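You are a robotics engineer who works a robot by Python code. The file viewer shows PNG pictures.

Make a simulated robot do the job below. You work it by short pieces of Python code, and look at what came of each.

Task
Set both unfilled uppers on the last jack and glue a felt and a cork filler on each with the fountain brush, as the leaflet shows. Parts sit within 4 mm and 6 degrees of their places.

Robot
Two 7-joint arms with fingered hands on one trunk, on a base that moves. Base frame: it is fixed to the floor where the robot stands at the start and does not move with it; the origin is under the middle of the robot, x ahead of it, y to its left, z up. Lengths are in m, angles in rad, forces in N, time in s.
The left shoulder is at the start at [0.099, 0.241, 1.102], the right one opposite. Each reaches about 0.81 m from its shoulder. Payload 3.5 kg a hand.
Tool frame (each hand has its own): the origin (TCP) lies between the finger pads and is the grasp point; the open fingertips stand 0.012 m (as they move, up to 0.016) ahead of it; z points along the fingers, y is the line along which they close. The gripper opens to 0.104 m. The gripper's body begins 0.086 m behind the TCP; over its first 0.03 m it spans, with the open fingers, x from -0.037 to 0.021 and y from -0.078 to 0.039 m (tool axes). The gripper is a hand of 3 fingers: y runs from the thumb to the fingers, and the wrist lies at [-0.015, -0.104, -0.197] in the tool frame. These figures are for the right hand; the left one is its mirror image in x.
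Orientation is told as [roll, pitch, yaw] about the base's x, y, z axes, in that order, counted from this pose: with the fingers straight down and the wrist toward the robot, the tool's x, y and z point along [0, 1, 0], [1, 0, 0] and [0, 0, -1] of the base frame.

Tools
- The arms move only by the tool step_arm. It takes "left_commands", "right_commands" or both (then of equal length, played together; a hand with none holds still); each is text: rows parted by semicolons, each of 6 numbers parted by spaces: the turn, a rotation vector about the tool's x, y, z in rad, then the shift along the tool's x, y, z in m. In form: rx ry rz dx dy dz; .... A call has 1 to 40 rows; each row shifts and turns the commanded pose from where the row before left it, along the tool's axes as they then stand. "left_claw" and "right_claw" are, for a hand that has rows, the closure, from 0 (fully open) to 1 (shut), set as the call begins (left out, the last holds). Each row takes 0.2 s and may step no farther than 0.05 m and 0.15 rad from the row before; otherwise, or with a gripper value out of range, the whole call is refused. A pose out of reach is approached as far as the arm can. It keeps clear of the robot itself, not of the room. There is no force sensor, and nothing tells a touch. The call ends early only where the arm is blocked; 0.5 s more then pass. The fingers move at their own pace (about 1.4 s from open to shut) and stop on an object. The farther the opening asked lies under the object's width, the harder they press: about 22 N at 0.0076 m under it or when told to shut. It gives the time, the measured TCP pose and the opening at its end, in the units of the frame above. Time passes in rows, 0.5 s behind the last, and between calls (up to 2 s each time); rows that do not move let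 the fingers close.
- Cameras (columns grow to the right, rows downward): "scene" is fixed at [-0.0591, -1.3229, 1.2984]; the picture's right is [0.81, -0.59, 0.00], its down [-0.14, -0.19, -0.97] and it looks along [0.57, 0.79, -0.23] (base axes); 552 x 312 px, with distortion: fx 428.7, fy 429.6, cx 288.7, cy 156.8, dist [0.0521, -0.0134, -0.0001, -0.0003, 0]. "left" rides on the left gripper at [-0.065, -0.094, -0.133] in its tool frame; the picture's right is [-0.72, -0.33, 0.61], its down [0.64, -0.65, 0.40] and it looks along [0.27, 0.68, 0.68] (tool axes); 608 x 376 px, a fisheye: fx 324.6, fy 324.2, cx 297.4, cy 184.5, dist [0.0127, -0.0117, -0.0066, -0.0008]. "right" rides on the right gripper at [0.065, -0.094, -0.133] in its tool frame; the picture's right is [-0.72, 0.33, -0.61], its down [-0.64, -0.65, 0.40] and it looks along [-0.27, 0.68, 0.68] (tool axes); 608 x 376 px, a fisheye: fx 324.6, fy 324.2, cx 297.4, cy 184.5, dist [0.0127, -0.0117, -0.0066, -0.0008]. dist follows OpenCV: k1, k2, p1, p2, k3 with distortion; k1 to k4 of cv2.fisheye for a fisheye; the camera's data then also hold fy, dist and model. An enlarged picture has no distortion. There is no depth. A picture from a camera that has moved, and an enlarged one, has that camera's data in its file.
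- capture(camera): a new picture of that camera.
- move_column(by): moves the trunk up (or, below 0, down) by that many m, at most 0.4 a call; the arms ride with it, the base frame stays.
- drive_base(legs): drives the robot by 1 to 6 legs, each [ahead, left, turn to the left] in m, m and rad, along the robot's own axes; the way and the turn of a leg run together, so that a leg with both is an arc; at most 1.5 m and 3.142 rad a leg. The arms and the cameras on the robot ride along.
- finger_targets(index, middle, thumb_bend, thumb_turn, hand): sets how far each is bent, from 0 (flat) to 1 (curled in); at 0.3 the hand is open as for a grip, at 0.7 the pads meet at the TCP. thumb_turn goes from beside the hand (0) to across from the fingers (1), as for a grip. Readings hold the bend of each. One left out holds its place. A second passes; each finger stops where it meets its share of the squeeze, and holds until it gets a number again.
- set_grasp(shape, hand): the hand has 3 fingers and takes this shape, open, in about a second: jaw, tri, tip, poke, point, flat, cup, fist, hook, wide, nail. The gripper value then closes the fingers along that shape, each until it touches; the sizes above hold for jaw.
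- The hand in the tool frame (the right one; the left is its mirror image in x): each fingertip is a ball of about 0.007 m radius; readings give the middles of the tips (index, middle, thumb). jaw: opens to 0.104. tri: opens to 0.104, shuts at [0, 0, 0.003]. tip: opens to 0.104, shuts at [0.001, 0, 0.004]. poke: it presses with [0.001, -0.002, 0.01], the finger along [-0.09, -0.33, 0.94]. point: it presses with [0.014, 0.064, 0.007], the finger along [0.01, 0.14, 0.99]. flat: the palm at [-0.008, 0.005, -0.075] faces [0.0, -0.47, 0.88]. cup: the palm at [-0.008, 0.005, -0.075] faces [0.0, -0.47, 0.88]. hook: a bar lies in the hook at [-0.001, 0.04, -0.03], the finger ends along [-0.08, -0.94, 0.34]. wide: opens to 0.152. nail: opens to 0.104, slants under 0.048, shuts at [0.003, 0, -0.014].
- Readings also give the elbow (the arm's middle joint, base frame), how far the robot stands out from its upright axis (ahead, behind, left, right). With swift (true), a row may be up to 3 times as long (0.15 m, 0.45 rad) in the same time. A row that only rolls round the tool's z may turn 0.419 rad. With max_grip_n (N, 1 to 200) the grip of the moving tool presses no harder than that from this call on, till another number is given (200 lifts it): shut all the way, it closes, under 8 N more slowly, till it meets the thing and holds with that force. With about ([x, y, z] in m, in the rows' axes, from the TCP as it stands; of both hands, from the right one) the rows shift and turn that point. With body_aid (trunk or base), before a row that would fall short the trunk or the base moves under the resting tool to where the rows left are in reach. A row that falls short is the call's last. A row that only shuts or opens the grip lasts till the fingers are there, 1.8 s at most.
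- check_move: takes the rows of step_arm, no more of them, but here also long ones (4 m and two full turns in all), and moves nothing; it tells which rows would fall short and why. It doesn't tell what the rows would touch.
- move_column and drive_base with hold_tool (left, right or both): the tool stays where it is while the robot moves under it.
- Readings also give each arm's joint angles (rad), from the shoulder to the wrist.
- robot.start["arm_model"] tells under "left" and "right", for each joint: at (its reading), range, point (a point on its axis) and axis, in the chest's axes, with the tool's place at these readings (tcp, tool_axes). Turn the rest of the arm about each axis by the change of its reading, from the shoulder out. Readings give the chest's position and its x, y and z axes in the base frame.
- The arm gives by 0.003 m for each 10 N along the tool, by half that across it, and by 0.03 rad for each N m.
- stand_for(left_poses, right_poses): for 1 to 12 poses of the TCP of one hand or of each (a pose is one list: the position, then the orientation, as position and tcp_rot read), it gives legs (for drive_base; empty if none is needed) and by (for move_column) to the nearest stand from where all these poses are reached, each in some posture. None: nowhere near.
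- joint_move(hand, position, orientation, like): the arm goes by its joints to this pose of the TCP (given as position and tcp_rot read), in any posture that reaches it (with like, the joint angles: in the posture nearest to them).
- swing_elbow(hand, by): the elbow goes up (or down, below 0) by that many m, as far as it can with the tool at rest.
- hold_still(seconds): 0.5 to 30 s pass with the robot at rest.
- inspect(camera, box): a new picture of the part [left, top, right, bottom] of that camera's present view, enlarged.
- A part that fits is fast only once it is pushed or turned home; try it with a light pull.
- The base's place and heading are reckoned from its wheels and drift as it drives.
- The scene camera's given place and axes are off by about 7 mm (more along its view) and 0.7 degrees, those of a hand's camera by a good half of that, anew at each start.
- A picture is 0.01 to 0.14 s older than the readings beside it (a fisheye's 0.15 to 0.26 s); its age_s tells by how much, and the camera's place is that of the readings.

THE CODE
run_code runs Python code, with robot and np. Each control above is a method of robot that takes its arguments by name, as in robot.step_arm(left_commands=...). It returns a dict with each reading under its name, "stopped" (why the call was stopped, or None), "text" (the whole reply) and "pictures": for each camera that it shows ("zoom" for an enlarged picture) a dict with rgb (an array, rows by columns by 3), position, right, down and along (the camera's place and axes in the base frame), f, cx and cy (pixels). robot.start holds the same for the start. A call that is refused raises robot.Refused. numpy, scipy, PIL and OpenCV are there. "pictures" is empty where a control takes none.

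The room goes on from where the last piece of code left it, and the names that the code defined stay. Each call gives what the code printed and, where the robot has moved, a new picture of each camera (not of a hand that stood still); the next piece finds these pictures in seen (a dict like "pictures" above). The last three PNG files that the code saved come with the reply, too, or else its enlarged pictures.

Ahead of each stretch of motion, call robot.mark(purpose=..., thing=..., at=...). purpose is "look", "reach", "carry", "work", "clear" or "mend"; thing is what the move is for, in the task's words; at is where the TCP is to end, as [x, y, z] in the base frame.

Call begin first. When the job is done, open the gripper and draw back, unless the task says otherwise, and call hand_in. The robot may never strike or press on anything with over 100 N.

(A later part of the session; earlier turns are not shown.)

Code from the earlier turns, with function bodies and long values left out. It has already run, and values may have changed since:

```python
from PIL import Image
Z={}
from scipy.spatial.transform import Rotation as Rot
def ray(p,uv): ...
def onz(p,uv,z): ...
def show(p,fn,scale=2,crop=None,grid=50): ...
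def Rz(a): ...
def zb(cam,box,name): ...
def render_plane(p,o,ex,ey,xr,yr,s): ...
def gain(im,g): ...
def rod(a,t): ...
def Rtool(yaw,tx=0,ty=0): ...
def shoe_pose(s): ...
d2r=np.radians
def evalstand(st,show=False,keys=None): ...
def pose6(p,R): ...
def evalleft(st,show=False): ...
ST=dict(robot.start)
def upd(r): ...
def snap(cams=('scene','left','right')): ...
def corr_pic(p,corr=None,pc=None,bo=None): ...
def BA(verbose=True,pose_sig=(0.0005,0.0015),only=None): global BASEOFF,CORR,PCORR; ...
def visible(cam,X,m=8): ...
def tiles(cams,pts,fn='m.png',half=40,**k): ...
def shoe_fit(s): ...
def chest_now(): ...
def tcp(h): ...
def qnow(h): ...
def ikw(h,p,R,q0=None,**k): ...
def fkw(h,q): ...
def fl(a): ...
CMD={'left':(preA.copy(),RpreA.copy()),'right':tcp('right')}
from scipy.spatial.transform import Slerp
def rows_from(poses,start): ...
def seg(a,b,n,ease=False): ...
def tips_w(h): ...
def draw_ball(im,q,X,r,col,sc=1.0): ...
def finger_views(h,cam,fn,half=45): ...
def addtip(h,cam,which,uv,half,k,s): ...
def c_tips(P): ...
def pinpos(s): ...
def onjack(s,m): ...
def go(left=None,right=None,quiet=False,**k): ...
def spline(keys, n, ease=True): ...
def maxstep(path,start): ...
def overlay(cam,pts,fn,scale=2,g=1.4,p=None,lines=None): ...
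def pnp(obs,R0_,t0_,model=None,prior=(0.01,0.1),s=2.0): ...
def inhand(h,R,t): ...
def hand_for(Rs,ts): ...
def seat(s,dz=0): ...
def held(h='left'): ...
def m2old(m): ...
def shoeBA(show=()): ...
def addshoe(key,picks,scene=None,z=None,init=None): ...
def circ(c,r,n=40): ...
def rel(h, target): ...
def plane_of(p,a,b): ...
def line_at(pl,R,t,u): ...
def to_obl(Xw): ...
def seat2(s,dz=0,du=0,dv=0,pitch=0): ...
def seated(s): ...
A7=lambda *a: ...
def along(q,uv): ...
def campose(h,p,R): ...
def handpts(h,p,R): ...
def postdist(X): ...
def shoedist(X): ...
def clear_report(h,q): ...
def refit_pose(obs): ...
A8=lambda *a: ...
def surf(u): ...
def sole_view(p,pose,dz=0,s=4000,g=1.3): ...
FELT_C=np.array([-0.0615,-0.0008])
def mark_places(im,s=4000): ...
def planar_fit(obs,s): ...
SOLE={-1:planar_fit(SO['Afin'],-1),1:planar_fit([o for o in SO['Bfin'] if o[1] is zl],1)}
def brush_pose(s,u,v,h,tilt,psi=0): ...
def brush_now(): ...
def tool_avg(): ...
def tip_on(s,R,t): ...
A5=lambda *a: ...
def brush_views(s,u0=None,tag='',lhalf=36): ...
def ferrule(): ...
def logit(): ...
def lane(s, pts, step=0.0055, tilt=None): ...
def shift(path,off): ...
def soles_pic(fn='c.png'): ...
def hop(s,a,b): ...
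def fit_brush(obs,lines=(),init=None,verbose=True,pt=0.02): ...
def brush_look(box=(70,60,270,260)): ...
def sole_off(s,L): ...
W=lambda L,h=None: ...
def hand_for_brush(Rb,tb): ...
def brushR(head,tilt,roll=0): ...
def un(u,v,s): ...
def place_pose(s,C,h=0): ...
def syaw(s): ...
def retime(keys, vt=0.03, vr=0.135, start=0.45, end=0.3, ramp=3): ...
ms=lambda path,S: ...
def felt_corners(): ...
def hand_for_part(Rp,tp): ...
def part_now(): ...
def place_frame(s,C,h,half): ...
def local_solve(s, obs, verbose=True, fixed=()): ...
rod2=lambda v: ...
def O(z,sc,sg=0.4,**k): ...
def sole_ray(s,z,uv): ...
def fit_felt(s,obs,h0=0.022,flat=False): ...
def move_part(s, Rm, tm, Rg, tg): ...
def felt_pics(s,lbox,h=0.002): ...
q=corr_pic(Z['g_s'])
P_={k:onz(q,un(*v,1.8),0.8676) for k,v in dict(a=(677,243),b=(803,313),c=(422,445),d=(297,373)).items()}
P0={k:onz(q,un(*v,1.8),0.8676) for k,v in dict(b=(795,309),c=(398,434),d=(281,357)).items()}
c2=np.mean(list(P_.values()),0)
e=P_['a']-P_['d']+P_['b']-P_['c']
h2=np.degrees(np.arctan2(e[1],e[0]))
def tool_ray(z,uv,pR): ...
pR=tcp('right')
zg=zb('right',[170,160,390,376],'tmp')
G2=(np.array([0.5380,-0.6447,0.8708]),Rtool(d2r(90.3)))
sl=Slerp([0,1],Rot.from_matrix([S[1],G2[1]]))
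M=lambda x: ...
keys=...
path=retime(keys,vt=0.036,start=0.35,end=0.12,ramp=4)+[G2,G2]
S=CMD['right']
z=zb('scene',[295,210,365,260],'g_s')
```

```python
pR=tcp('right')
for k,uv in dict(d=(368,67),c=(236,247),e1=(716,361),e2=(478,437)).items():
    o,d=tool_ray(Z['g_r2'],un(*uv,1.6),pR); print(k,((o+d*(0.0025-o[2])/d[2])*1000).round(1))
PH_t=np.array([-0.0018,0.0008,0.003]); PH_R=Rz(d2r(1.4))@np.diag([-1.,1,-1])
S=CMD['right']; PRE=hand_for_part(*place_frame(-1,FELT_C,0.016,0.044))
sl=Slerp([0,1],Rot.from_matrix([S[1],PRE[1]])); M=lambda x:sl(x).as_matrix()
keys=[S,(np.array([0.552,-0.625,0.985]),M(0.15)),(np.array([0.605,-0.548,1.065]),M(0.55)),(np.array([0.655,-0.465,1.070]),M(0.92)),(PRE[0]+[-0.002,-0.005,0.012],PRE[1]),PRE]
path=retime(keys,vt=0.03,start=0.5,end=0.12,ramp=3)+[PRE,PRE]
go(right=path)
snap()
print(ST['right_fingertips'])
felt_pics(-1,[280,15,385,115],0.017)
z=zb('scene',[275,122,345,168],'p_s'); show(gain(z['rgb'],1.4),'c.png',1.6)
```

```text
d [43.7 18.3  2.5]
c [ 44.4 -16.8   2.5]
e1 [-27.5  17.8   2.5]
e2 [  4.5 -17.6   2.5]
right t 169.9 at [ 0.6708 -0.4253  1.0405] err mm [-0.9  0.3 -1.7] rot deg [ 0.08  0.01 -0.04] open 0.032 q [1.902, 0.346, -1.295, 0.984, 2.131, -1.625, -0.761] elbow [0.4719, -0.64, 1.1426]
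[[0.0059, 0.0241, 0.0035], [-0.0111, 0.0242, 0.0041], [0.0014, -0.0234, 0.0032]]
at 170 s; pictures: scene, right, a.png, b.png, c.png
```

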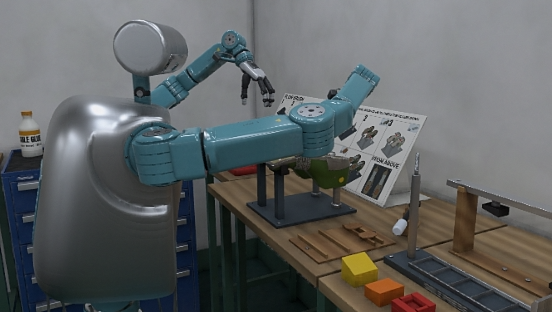

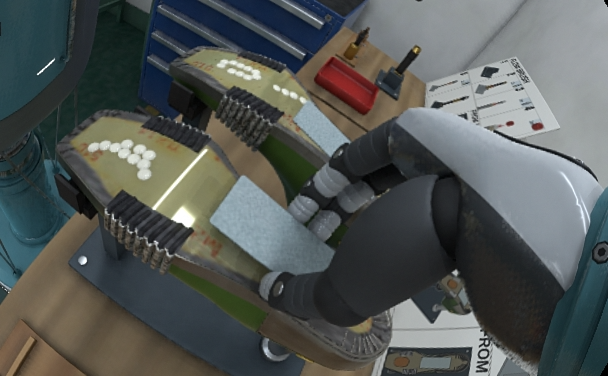

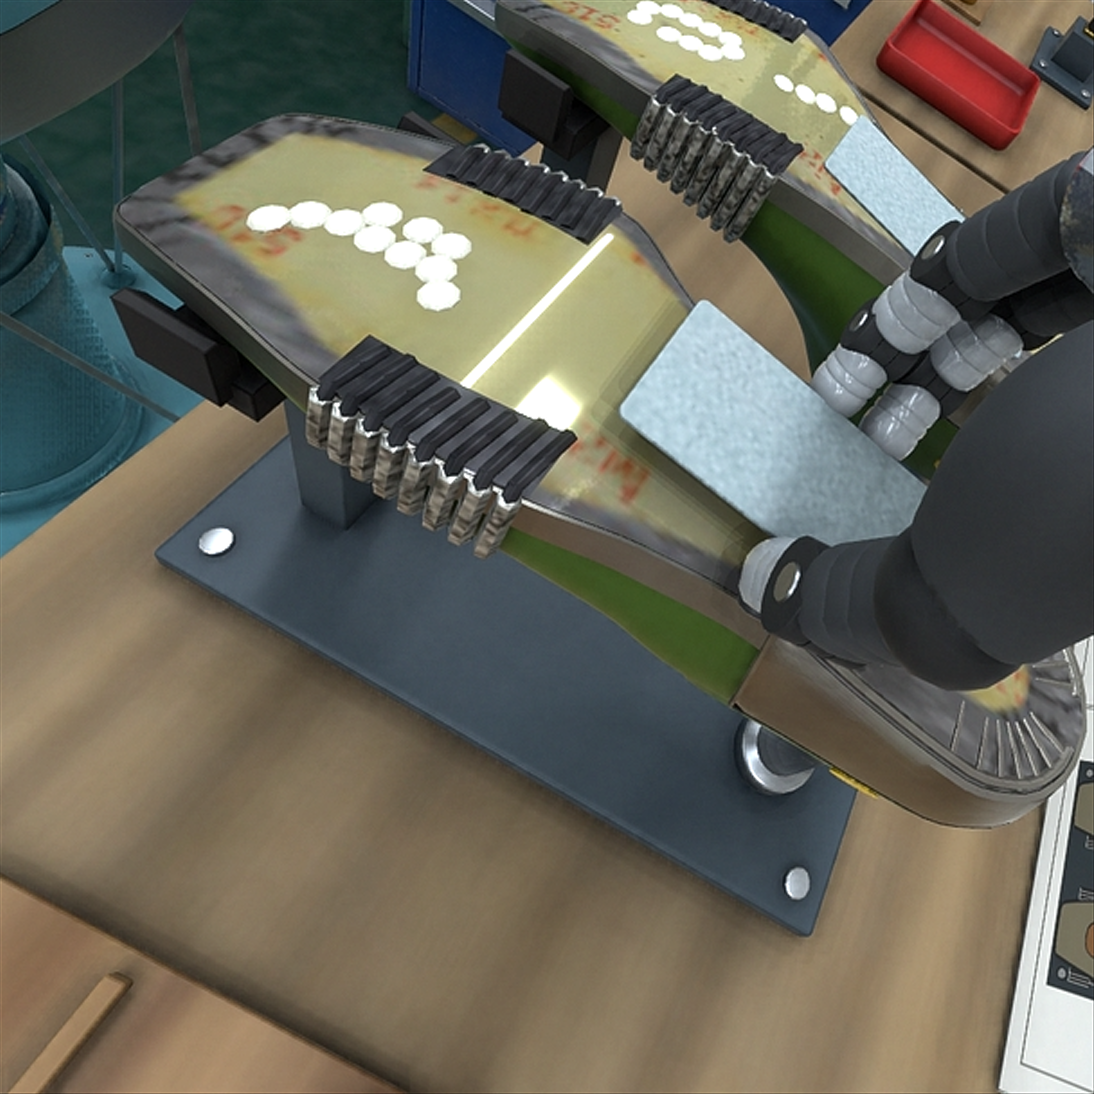

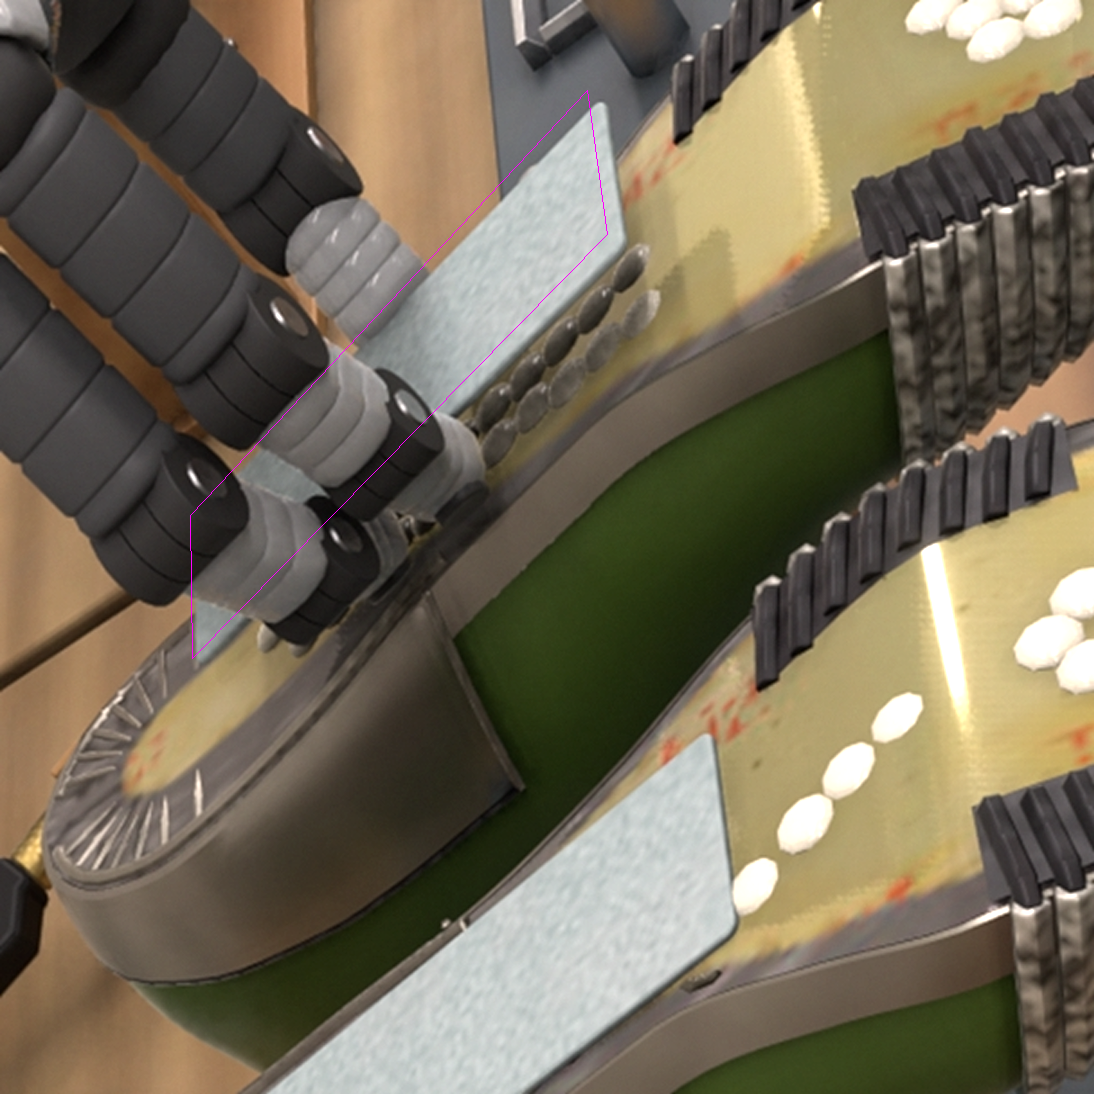

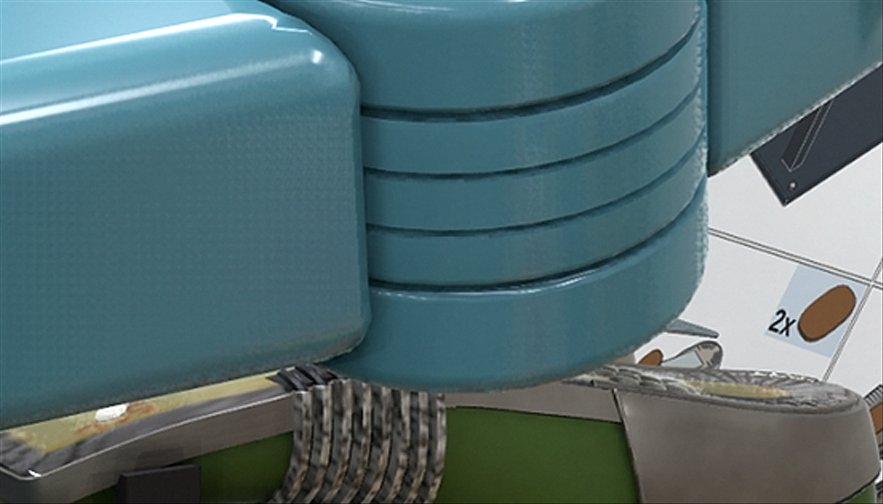

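```python
z=zb('left',[335,0,425,80],'p_l3'); show(gain(z['rgb'],1.2),'a.png',1.8)
```

```text
at 170 s; pictures: a.png
```

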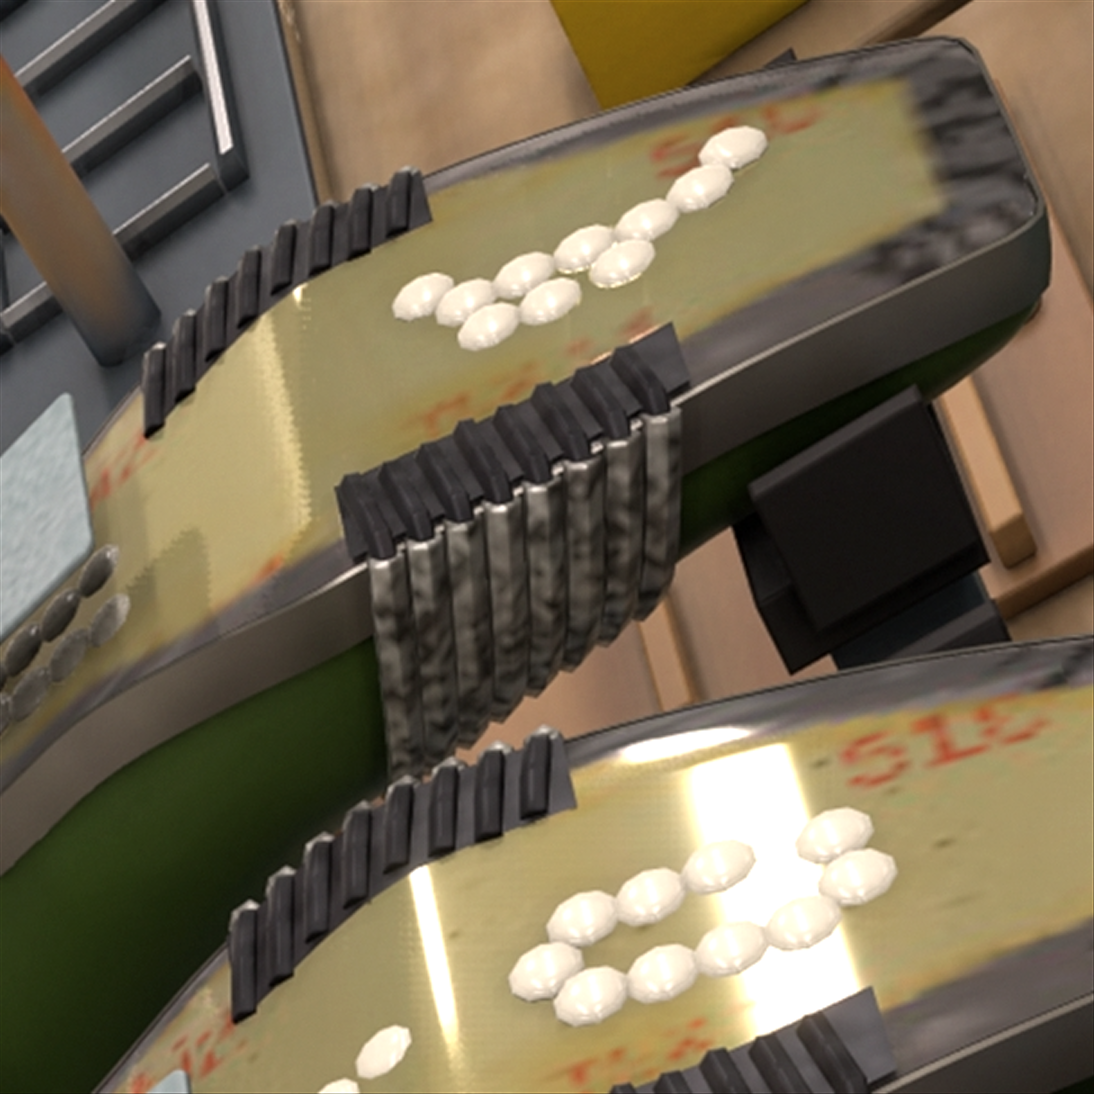

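```python
LR=O('p_l3',1.8,sRb=(145,437),sRf=(432,221),sLb=(334,488),sLf=(672,322),D=(423,296),E=(733,148),F=(488,326))+O('p_l2',1.8,pL1i=(198,770),pL1o=(199,815),wL=(430,560))
obsR=O('p_r',1.8,d=(703,296),c=(617,410),pR1i=(965,700),pR1o=(950,750),sRb=(577,436),sRf=(368,336),sLb=(588,244),sLf=(423,170),D=(438,295),E=(268,218),F=(451,245),scr_nearR=(216,540),scr_farR=(797,883))
obsR+=LR+O('p_l2',1.8,c=(602,97),d=(625,243))
X=local_solve(-1,obsR)
fo=O('p_r',1.8,d=(703,296),c=(617,410),da=(926,484),cb=(773,537))+O('p_l2',1.8,c=(602,97),d=(625,243),a=(195,661),da=(455,412),cb=(425,270))
Rm,tm=fit_felt(-1,fo,0.016)
Rm2,tm2=fit_felt(-1,fo+O('p_s',1.6,0.8,b=(720,334)),0.016)
```

```text
left [-0.1 -0.7 -0.3 -0.8 -2.  -3.5]
right [-0.6  0.3  0.2 -0.3  0.5  4. ]
sole [ 0.1 -0.  -0.2 -0.6] max res 1.9
D [-152.2   -9.1  169.5] h 0.9 
E [-190.3  -10.3  161.7] h -0.0 
F [-158.7    3.3  168.4] h 0.9 
c [-108.1  -17.4  182.9] h 15.7 
d [-108.2   17.5  182.6] h 15.4 
pL1i [ -3.9  12.2 143.5] h -0.2 [0.1 0.2]
pL1o [ -4.2  23.8 143.9] h 0.2 [-0.2 -0. ]
pR1i [ -4.1 -12.1 144.3] h 0.6 [-0.1  0. ]
pR1o [ -4.2 -23.5 143.4] h -0.3 [-0.2 -0.3]
sLb [-136.8   20.5  172.1] h 1.6 [-0.1  0.3]
sLf [-178.    19.   164.6] h 0.5 [-0.2 -0.1]
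sRb [-112.5  -19.4  169.4] h 1.3 [-0.1  0. ]
sRf [-155.4  -23.9  168.8] h 0.8 [-0.  -0.3]
scr_farR [ 27.3 -34.6  -4.1] h -145.3 
scr_nearR [-207.2  -32.7   -4.1] h -157.7 
wL [-59.9  18.3 157.3] h 1.4 [0.9 0.3]
felt du,dv [-2.3  0.6] h 16.8 roll,pitch,yaw [-0.9 -1.6 -0.1] sd [0.2 0.2 0.2] [0.6 0.3 0.3] res [ 0.6 -0.1 -0.2  0.3 -0.1 -0.1 -0.9  1.9  0.4  0.2 -0.2 -0.2  0.1 -0.3  0.3 -0.   0.3 -1.   1.4 -0.1 -0.2]
felt du,dv [-2.3  0.6] h 16.7 roll,pitch,yaw [-0.5 -1.4 -0.2] sd [0.2 0.2 0.2] [0.6 0.3 0.3] res [ 0.3 -0.1 -0.1  0.4 -0.1 -0.1 -1.2  1.5  0.3  0.2 -0.2  0.2  0.3 -0.5 -0.  -0.3  0.4 -1.1  1.8 -1.3  0.9 -0.  -0.1 -0.2]
at 170 s; pictures: none, as the robot has not moved
```

```python
def move_part(s,Rm,tm,Rg,tg):
    R_,t_=SOLE[s]; p,R=CMD['right']; dR=R_@Rg@Rm.T@R_.T; pm=R_@tm+t_; pg=R_@tg+t_
    return pg+dR@(p-pm),dR@R
Rq=rod([0,1,0],np.arctan2(surf(FELT_C[0]-0.044)-surf(FELT_C[0]+0.044),0.088))
T=move_part(-1,Rm2,tm2,Rq@rod([0,1,0],d2r(-0.5))@rod([1,0,0],d2r(-0.3)),np.array([FELT_C[0]-0.0002,FELT_C[1]+0.0003,surf(FELT_C[0])+0.0113]))
print(T[0]-CMD['right'][0])
go(right=seg(CMD['right'],T,2,'out')+[T,T,T])
snap()
print(ST['right_fingertips'])
felt_pics(-1,[280,15,385,115],0.0113)
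```

```text
[ 0.0021 -0.0005 -0.0059]
right t 171.0 at [ 0.6726 -0.4271  1.0354] err mm [-1.2 -0.9 -0.9] rot deg [-0.13  0.16 -0.18] open 0.032 q [1.894, 0.33, -1.297, 0.946, 2.131, -1.639, -0.777] elbow [0.4756, -0.6396, 1.1419]
[[0.0059, 0.0241, 0.0035], [-0.0111, 0.0242, 0.0041], [0.0014, -0.0234, 0.0032]]
at 171 s; pictures: scene, right, a.png, b.png
```

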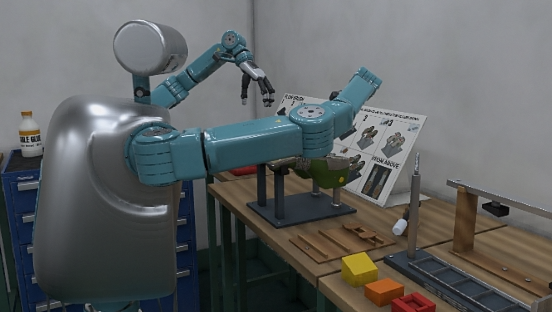

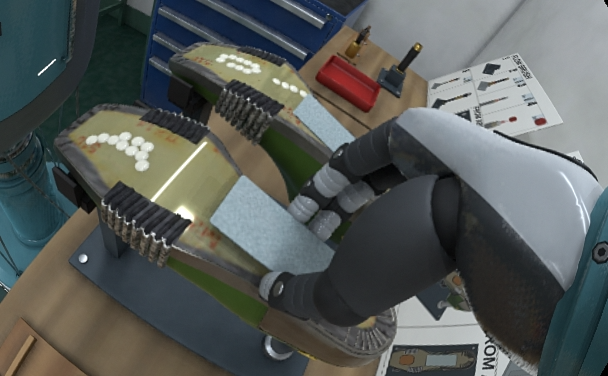

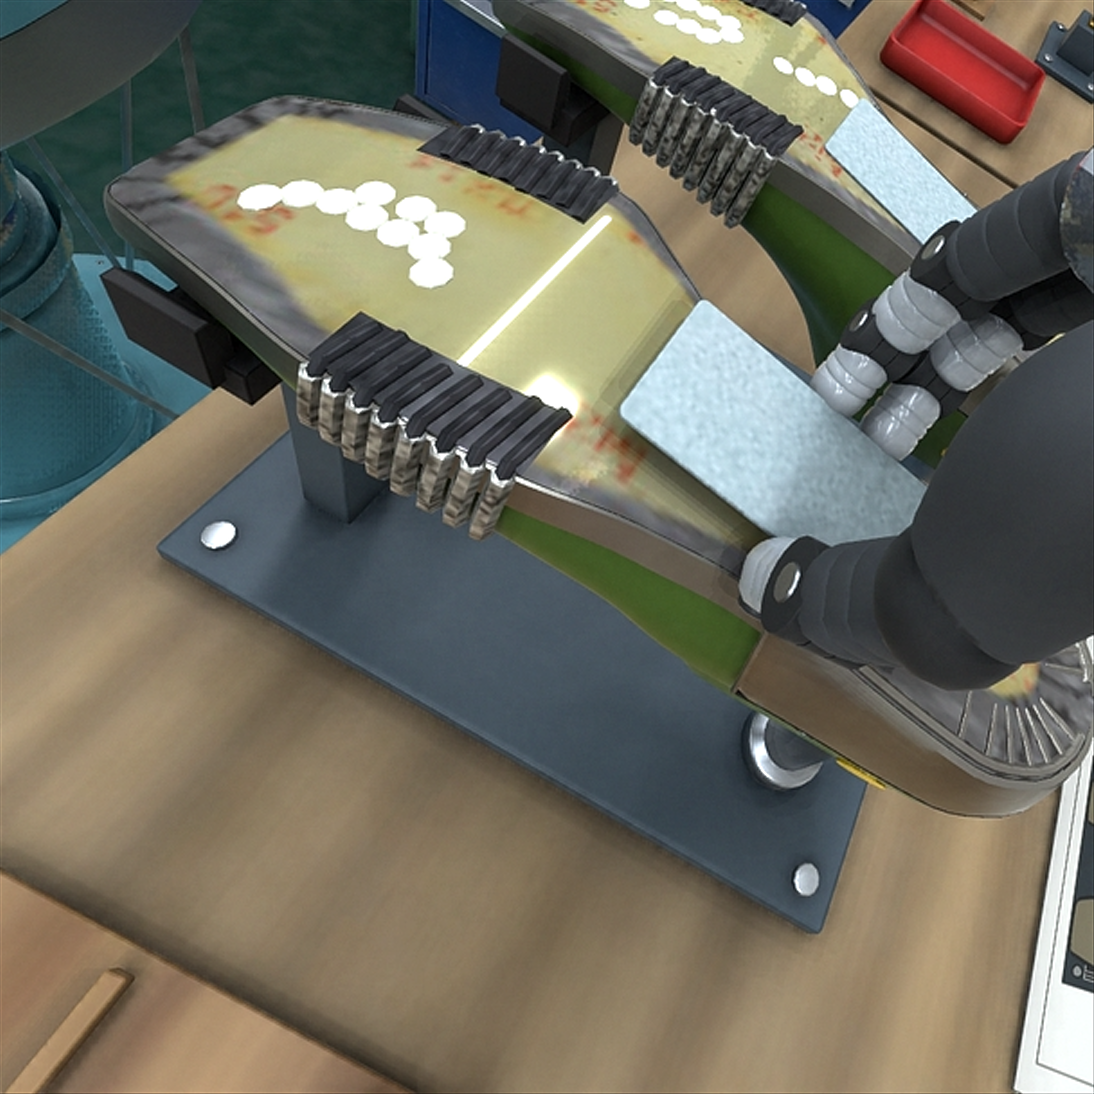

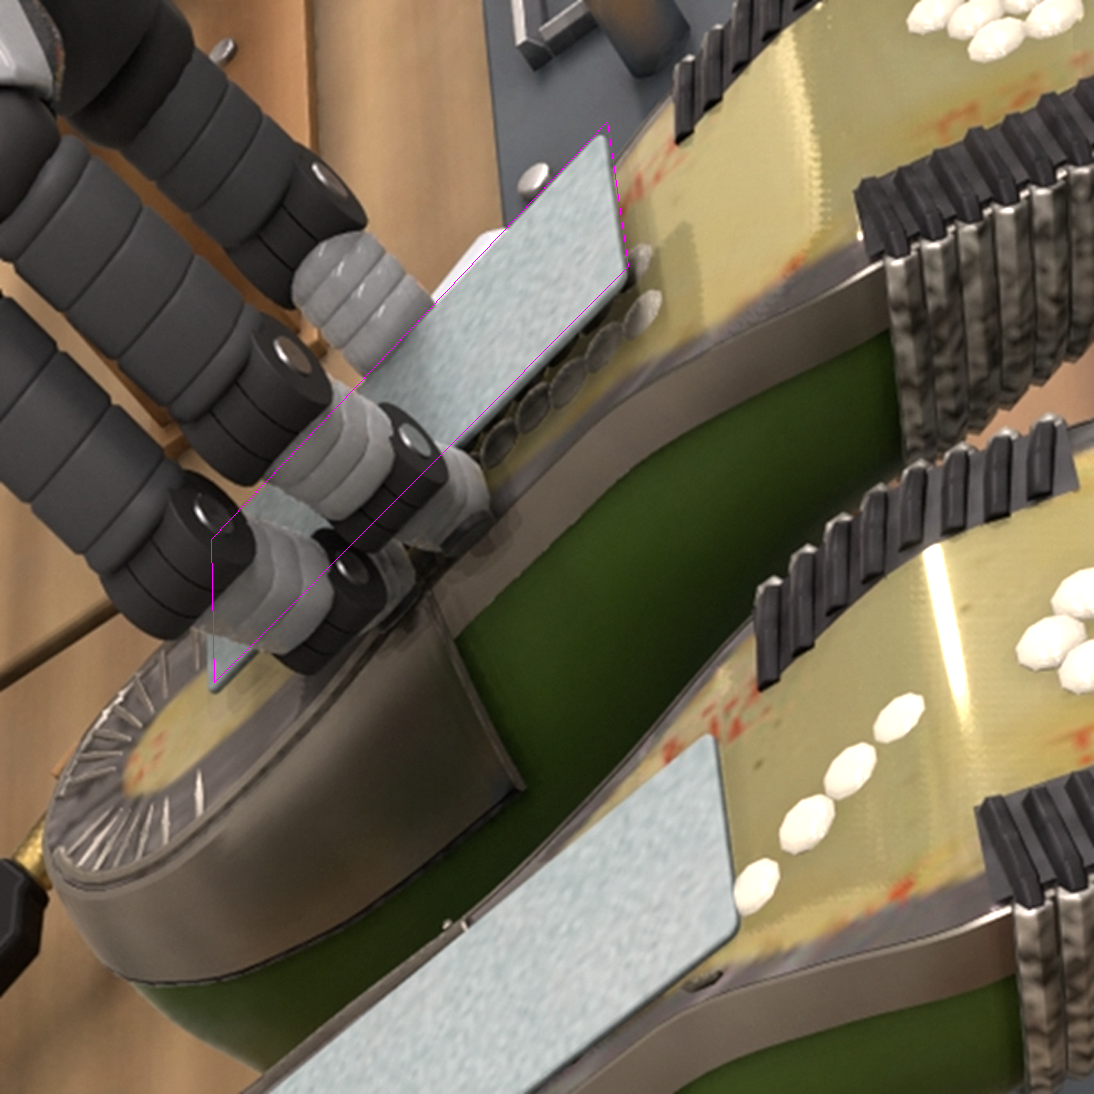

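```python
def LRobs():
    zb('left',[335,0,425,80],'p_l3'); zb('left',[280,15,385,115],'p_l2')
    return O('p_l3',1.8,sRb=(145,437),sRf=(432,221),sLb=(334,488),sLf=(672,322),D=(423,296),E=(733,148),F=(488,326))+O('p_l2',1.8,pL1i=(198,770),pL1o=(199,815))
obsR=O('p_r',1.8,d=(703,296),c=(617,410),pR1i=(969,690),pR1o=(958,741),sRb=(572,415),sRf=(361,311),sLb=(584,223),sLf=(417,149),D=(431,272),E=(259,198),F=(445,224),scr_nearR=(218,534),scr_farR=(806,878))
obsR+=LRobs()+O('p_l2',1.8,c=(602,130),d=(627,276))
X=local_solve(-1,obsR,verbose=False)
fo=O('p_r',1.8,d=(703,296),c=(617,410),da=(926,484),cb=(773,537))+O('p_l2',1.8,c=(602,130),d=(627,276),a=(211,691),da=(460,445),cb=(432,300))
Rm,tm=fit_felt(-1,fo,0.011)
Image.new('RGB',(8,8)).save('a.png')
```

```text
felt du,dv [ 0.4 -0.1] h 12.0 roll,pitch,yaw [-1.4 -0.5  0.2] sd [0.2 0.2 0.2] [0.6 0.3 0.3] res [ 0.7 -0.3 -0.3  0.2 -0.1 -0.1 -1.1  1.9  0.5  0.2 -0.1  0.   0.2 -0.3  0.4  0.2 -0.  -0.8  1.5 -0.2 -0.1]
at 171 s; pictures: a.png
```

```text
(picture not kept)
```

```python
S=CMD['right']
go(right=[S],right_claw=0.56)
UP=(S[0]-S[1][:,2]*0.011,S[1])
go(right=seg(S,UP,2)+[UP])
snap()
felt_pics(-1,[280,15,385,115])
```

```text
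right t 172.2 at [ 0.6726 -0.4272  1.0354] err mm [-1.2 -1.  -0.9] rot deg [-0.15  0.04 -0.18] open 0.0435 q [1.894, 0.33, -1.297, 0.946, 2.131, -1.639, -0.777] elbow [0.4756, -0.6396, 1.1419]
right t 173.1 at [ 0.676  -0.4271  1.0456] err mm [-0.4 -0.5 -1.3] rot deg [-0.15  0.04 -0.18] open 0.0454 q [1.915, 0.309, -1.29, 0.899, 2.133, -1.667, -0.787] elbow [0.4776, -0.6306, 1.1499]
at 173 s; pictures: scene, right, a.png, b.png
```

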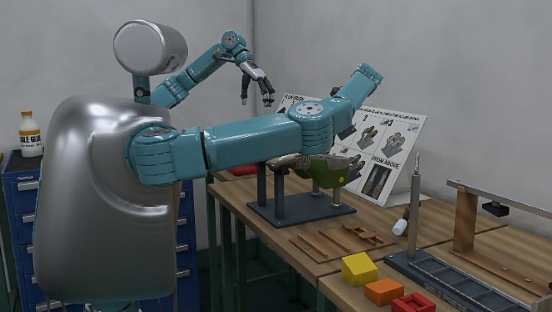

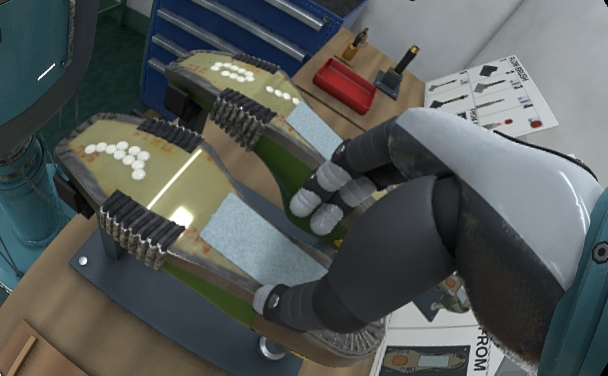

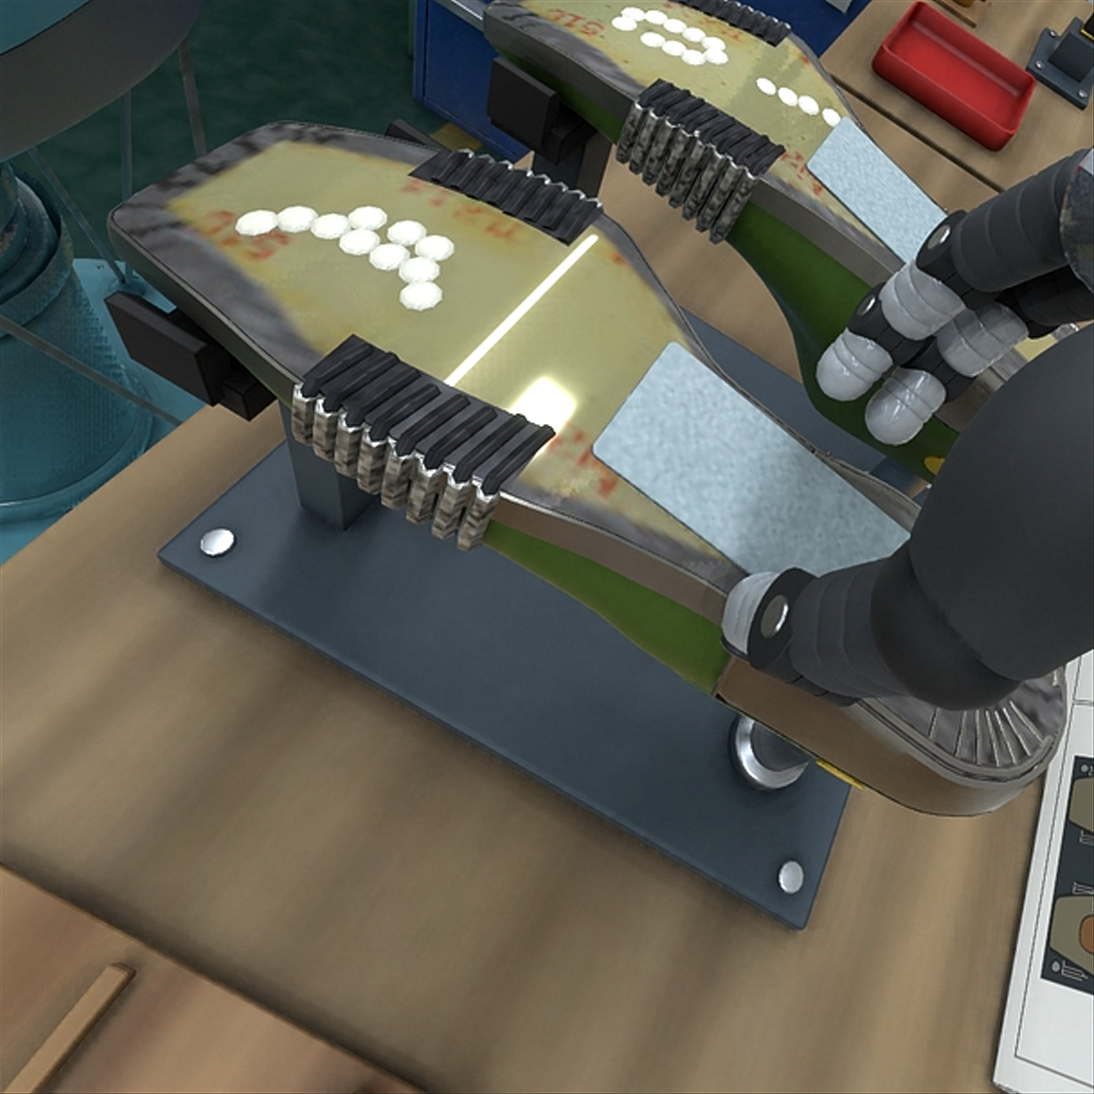

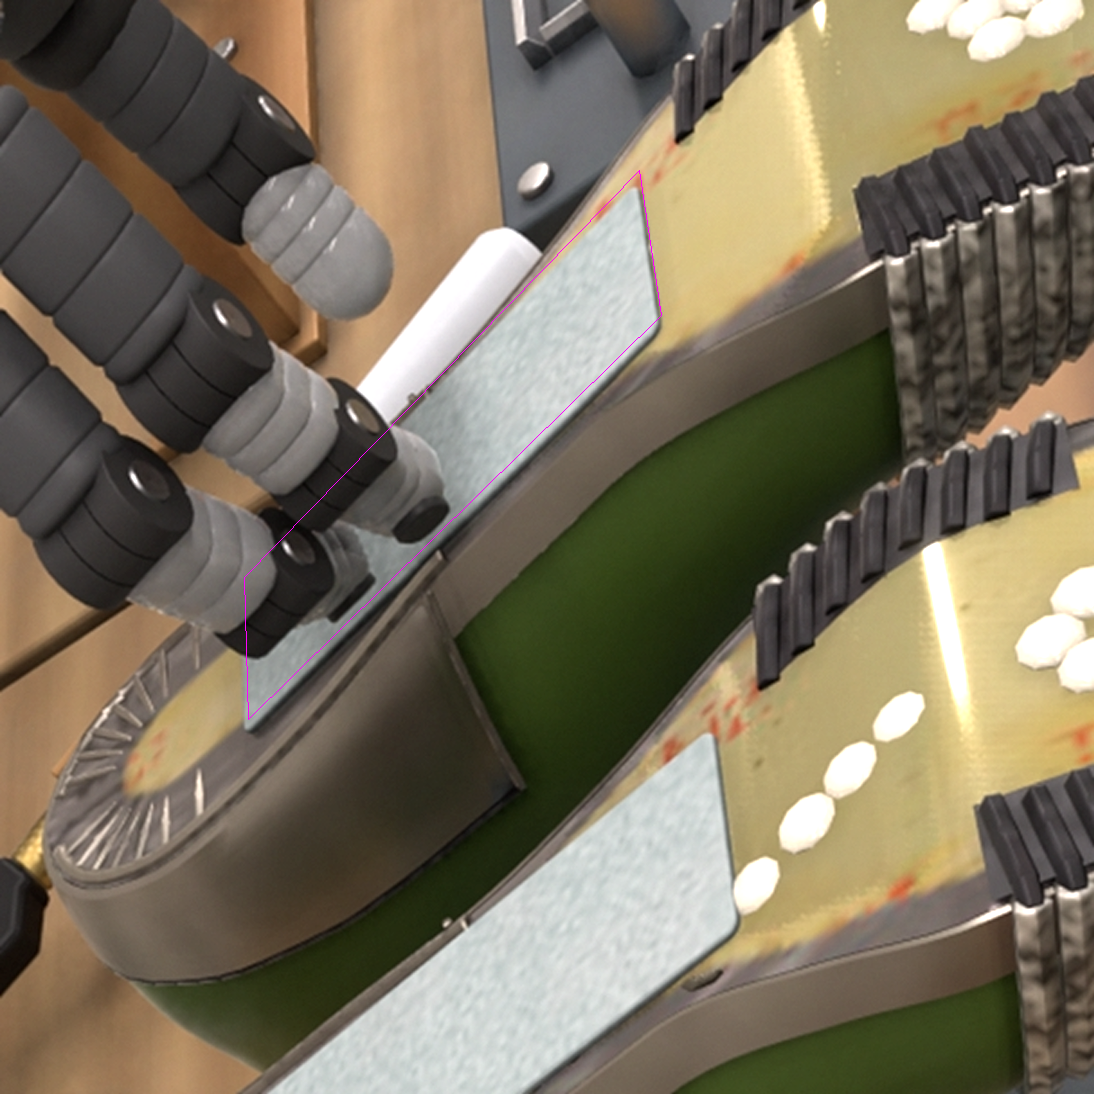

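```python
n_=S[1][:,2]; PR=(S[0]+n_*0.0065,S[1])
robot.mark(purpose='work',thing='felt filler',at=[round(float(x),4) for x in PR[0]])
path=[(S[0]+n_*d,S[1]) for d in (-0.011,-0.010,-0.0075,-0.004,-0.001,0.002,0.0045,0.0065)]+[PR]*6
go(right=path,right_claw=1.0,max_grip_n=20)
snap()
print(ST['right_fingertips'],S[1].T@(tcp('right')[0]-PR[0])*1000)
felt_pics(-1,[280,15,385,115])
z=zb('right',[190,170,370,350],'p_r2'); show(gain(z['rgb'],1.5),'c.png',1.8)
```

```text
right t 177.5 at [ 0.6725 -0.4247  1.034 ] err mm [0.3 1.3 4. ] rot deg [ 0.1  -0.33 -0.18] open 0.0 q [1.883, 0.335, -1.285, 0.962, 2.121, -1.63, -0.775] elbow [0.4759, -0.6374, 1.1409]
[[0.0087, -0.0005, 0.0025], [-0.0112, 0.0025, 0.0016], [-0.0001, 0.0052, -0.0006]] [ 0.8117  1.3183 -3.9399]
at 178 s; pictures: scene, right, a.png, b.png, c.png
```

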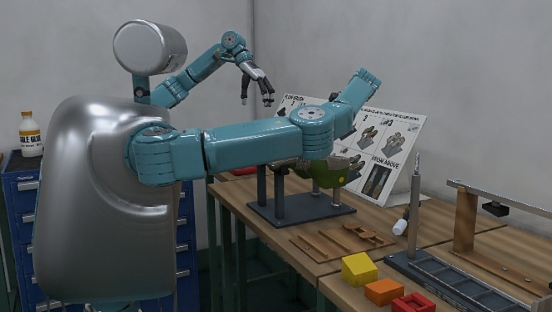

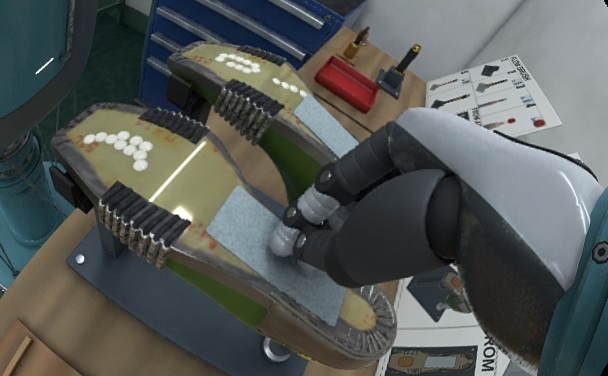

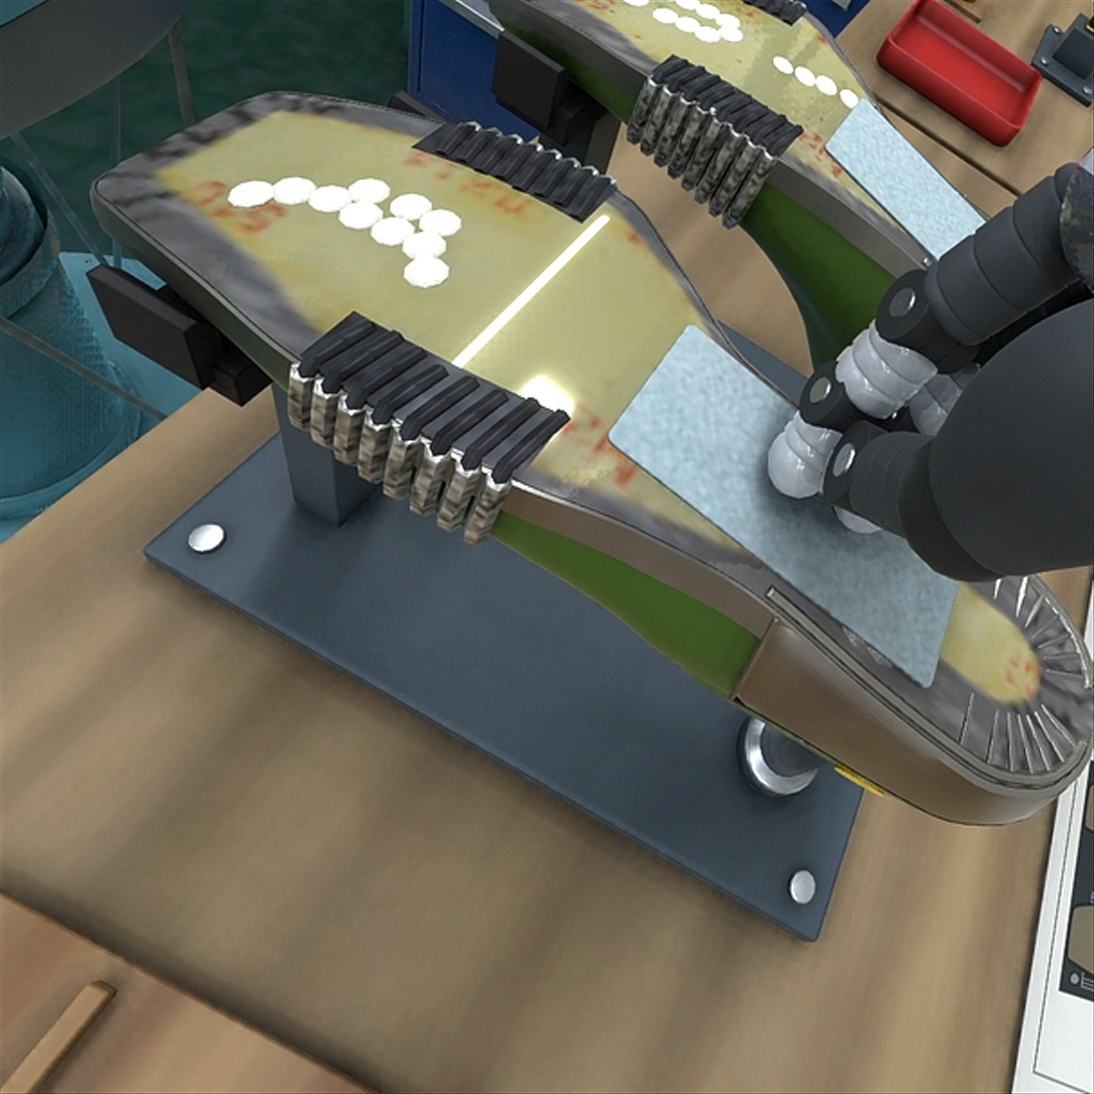

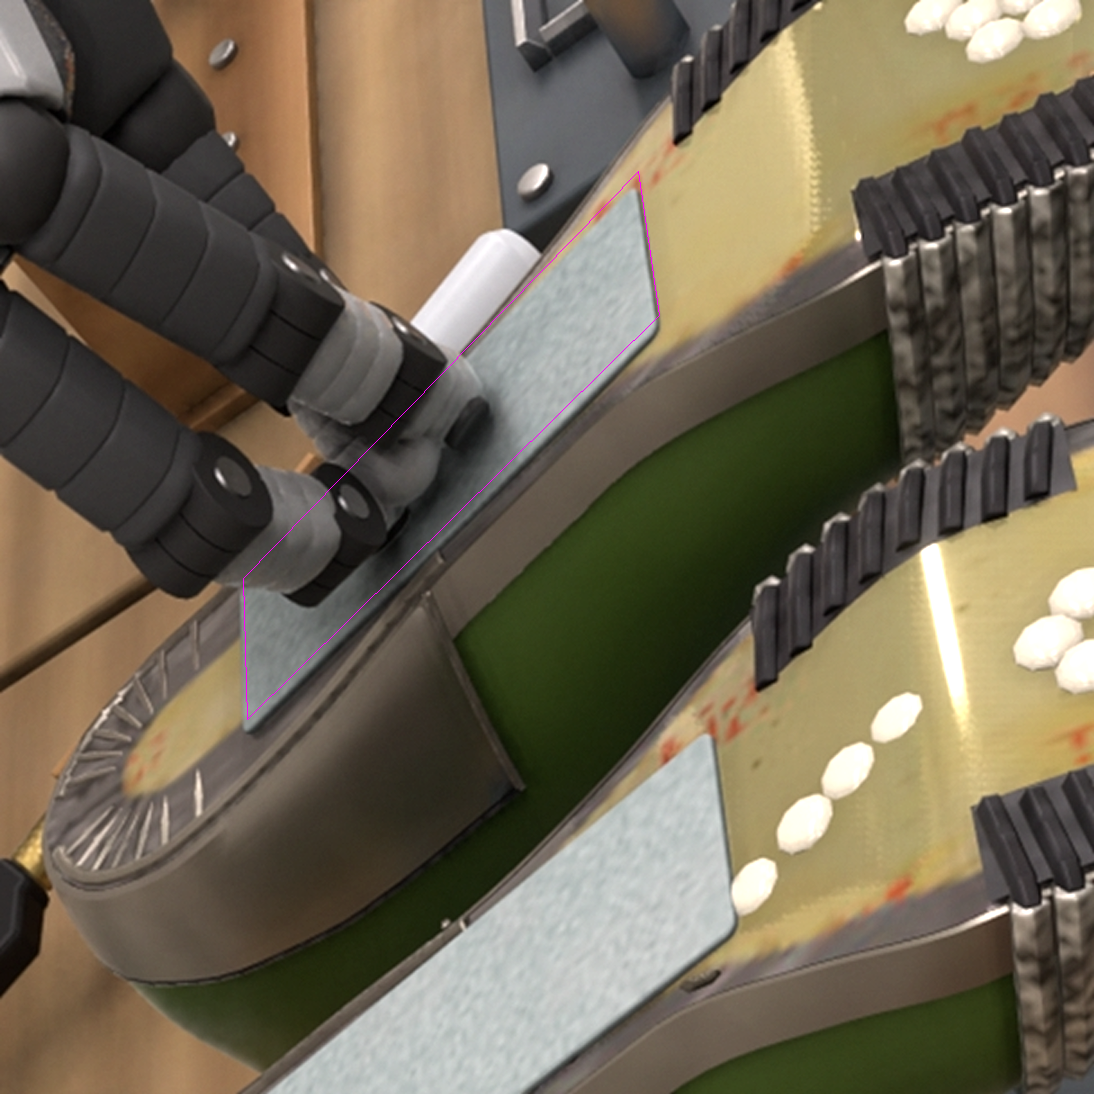

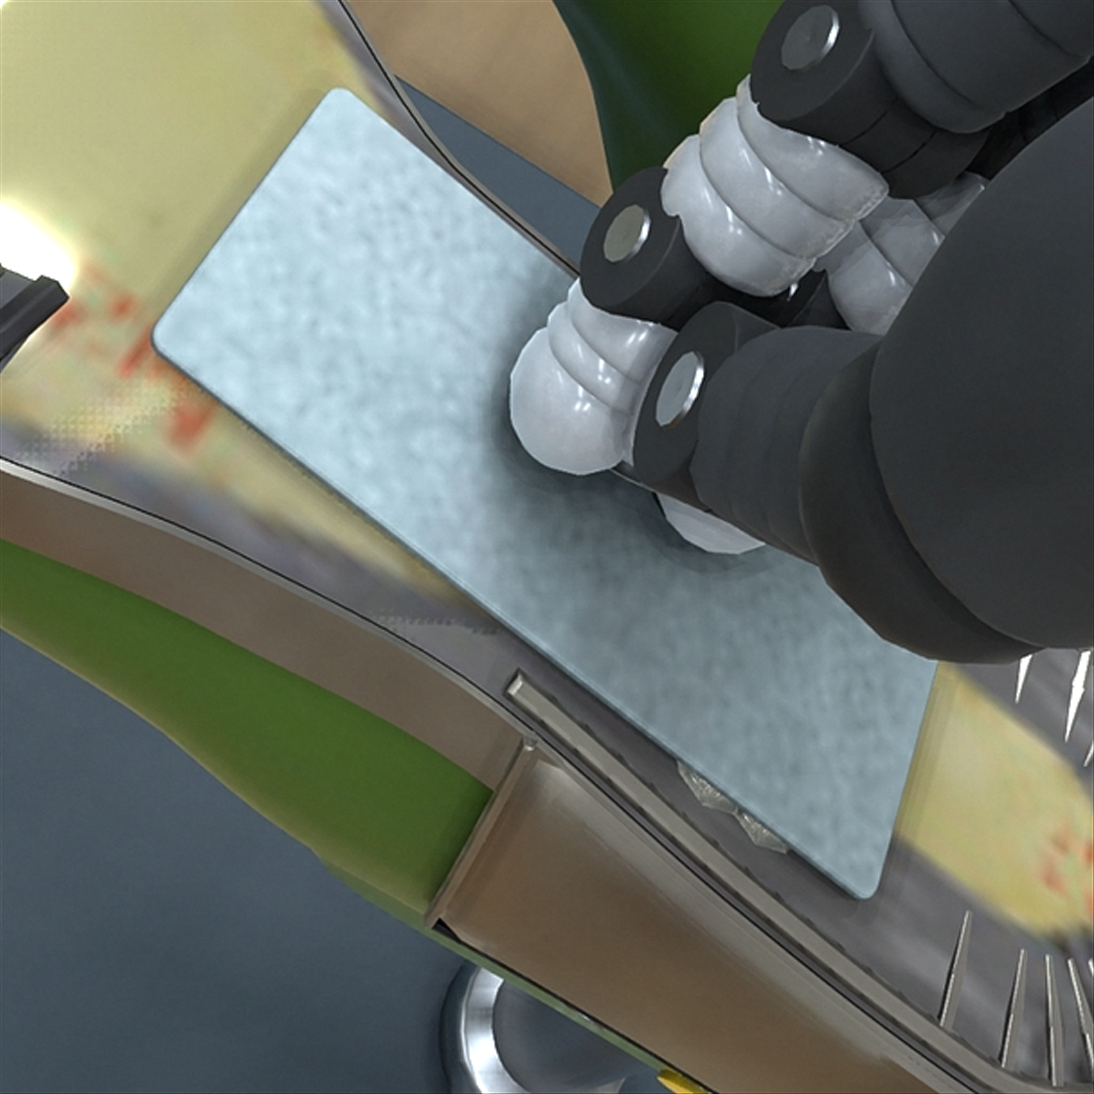

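```python
obsR=O('p_r',1.8,d=(691,322),c=(607,438),pR1i=(972,693),pR1o=(961,744),sRb=(569,416),sRf=(354,310),sLb=(581,222),sLf=(412,146),D=(426,271),E=(252,195),F=(441,222),scr_nearR=(206,537),scr_farR=(803,886))
obsR+=LRobs()+O('p_l2',1.8,c=(636,184),d=(658,326))
X=local_solve(-1,obsR,verbose=False)
fo=O('p_r2',1.8,d=(339,82),c=(147,340),b=(871,903))+O('p_l2',1.8,c=(636,184),d=(658,326),a=(245,732))
Rm,tm=fit_felt(-1,fo,0.002)
z=zb('scene',[335,218,390,250],'k_s')
def cork_outline(n=72,a=0.023,b=0.016,e=0.72):
    t=np.linspace(0,2*np.pi,n+1); return np.c_[a*np.sign(np.cos(t))*abs(np.cos(t))**e,b*np.sign(np.sin(t))*abs(np.sin(t))**e,0*t]
def rack_view(z,zz,s=6000):
    im=render_plane(corr_pic(z),np.array([0.652,-0.611,zz]),np.array([0,-1.,0]),np.array([-1.,0,0]),(-0.06,0.06),(-0.04,0.04),s); return gain(im,1.5)
ims=[rack_view(Z[k],0.8692) for k in ('r_cork','k_s')]
Image.fromarray(np.vstack(ims)).save('a.png'); show(gain(z['rgb'],1.4),'b.png',2)
```

```text
felt du,dv [ 0.8 -0.3] h 1.8 roll,pitch,yaw [ 0.3 -0.2  0.1] sd [0.2 0.2 0.2] [0.8 0.3 0.3] res [ 0.1 -0.2 -0.2  0.2 -0.1 -0.1 -0.3 -0.2 -0.2  0.1  0.2 -0.3 -0.2  0.4 -0.7  0.3 -0.1  0.4  0.  -0. ]
at 178 s; pictures: a.png, b.png
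```

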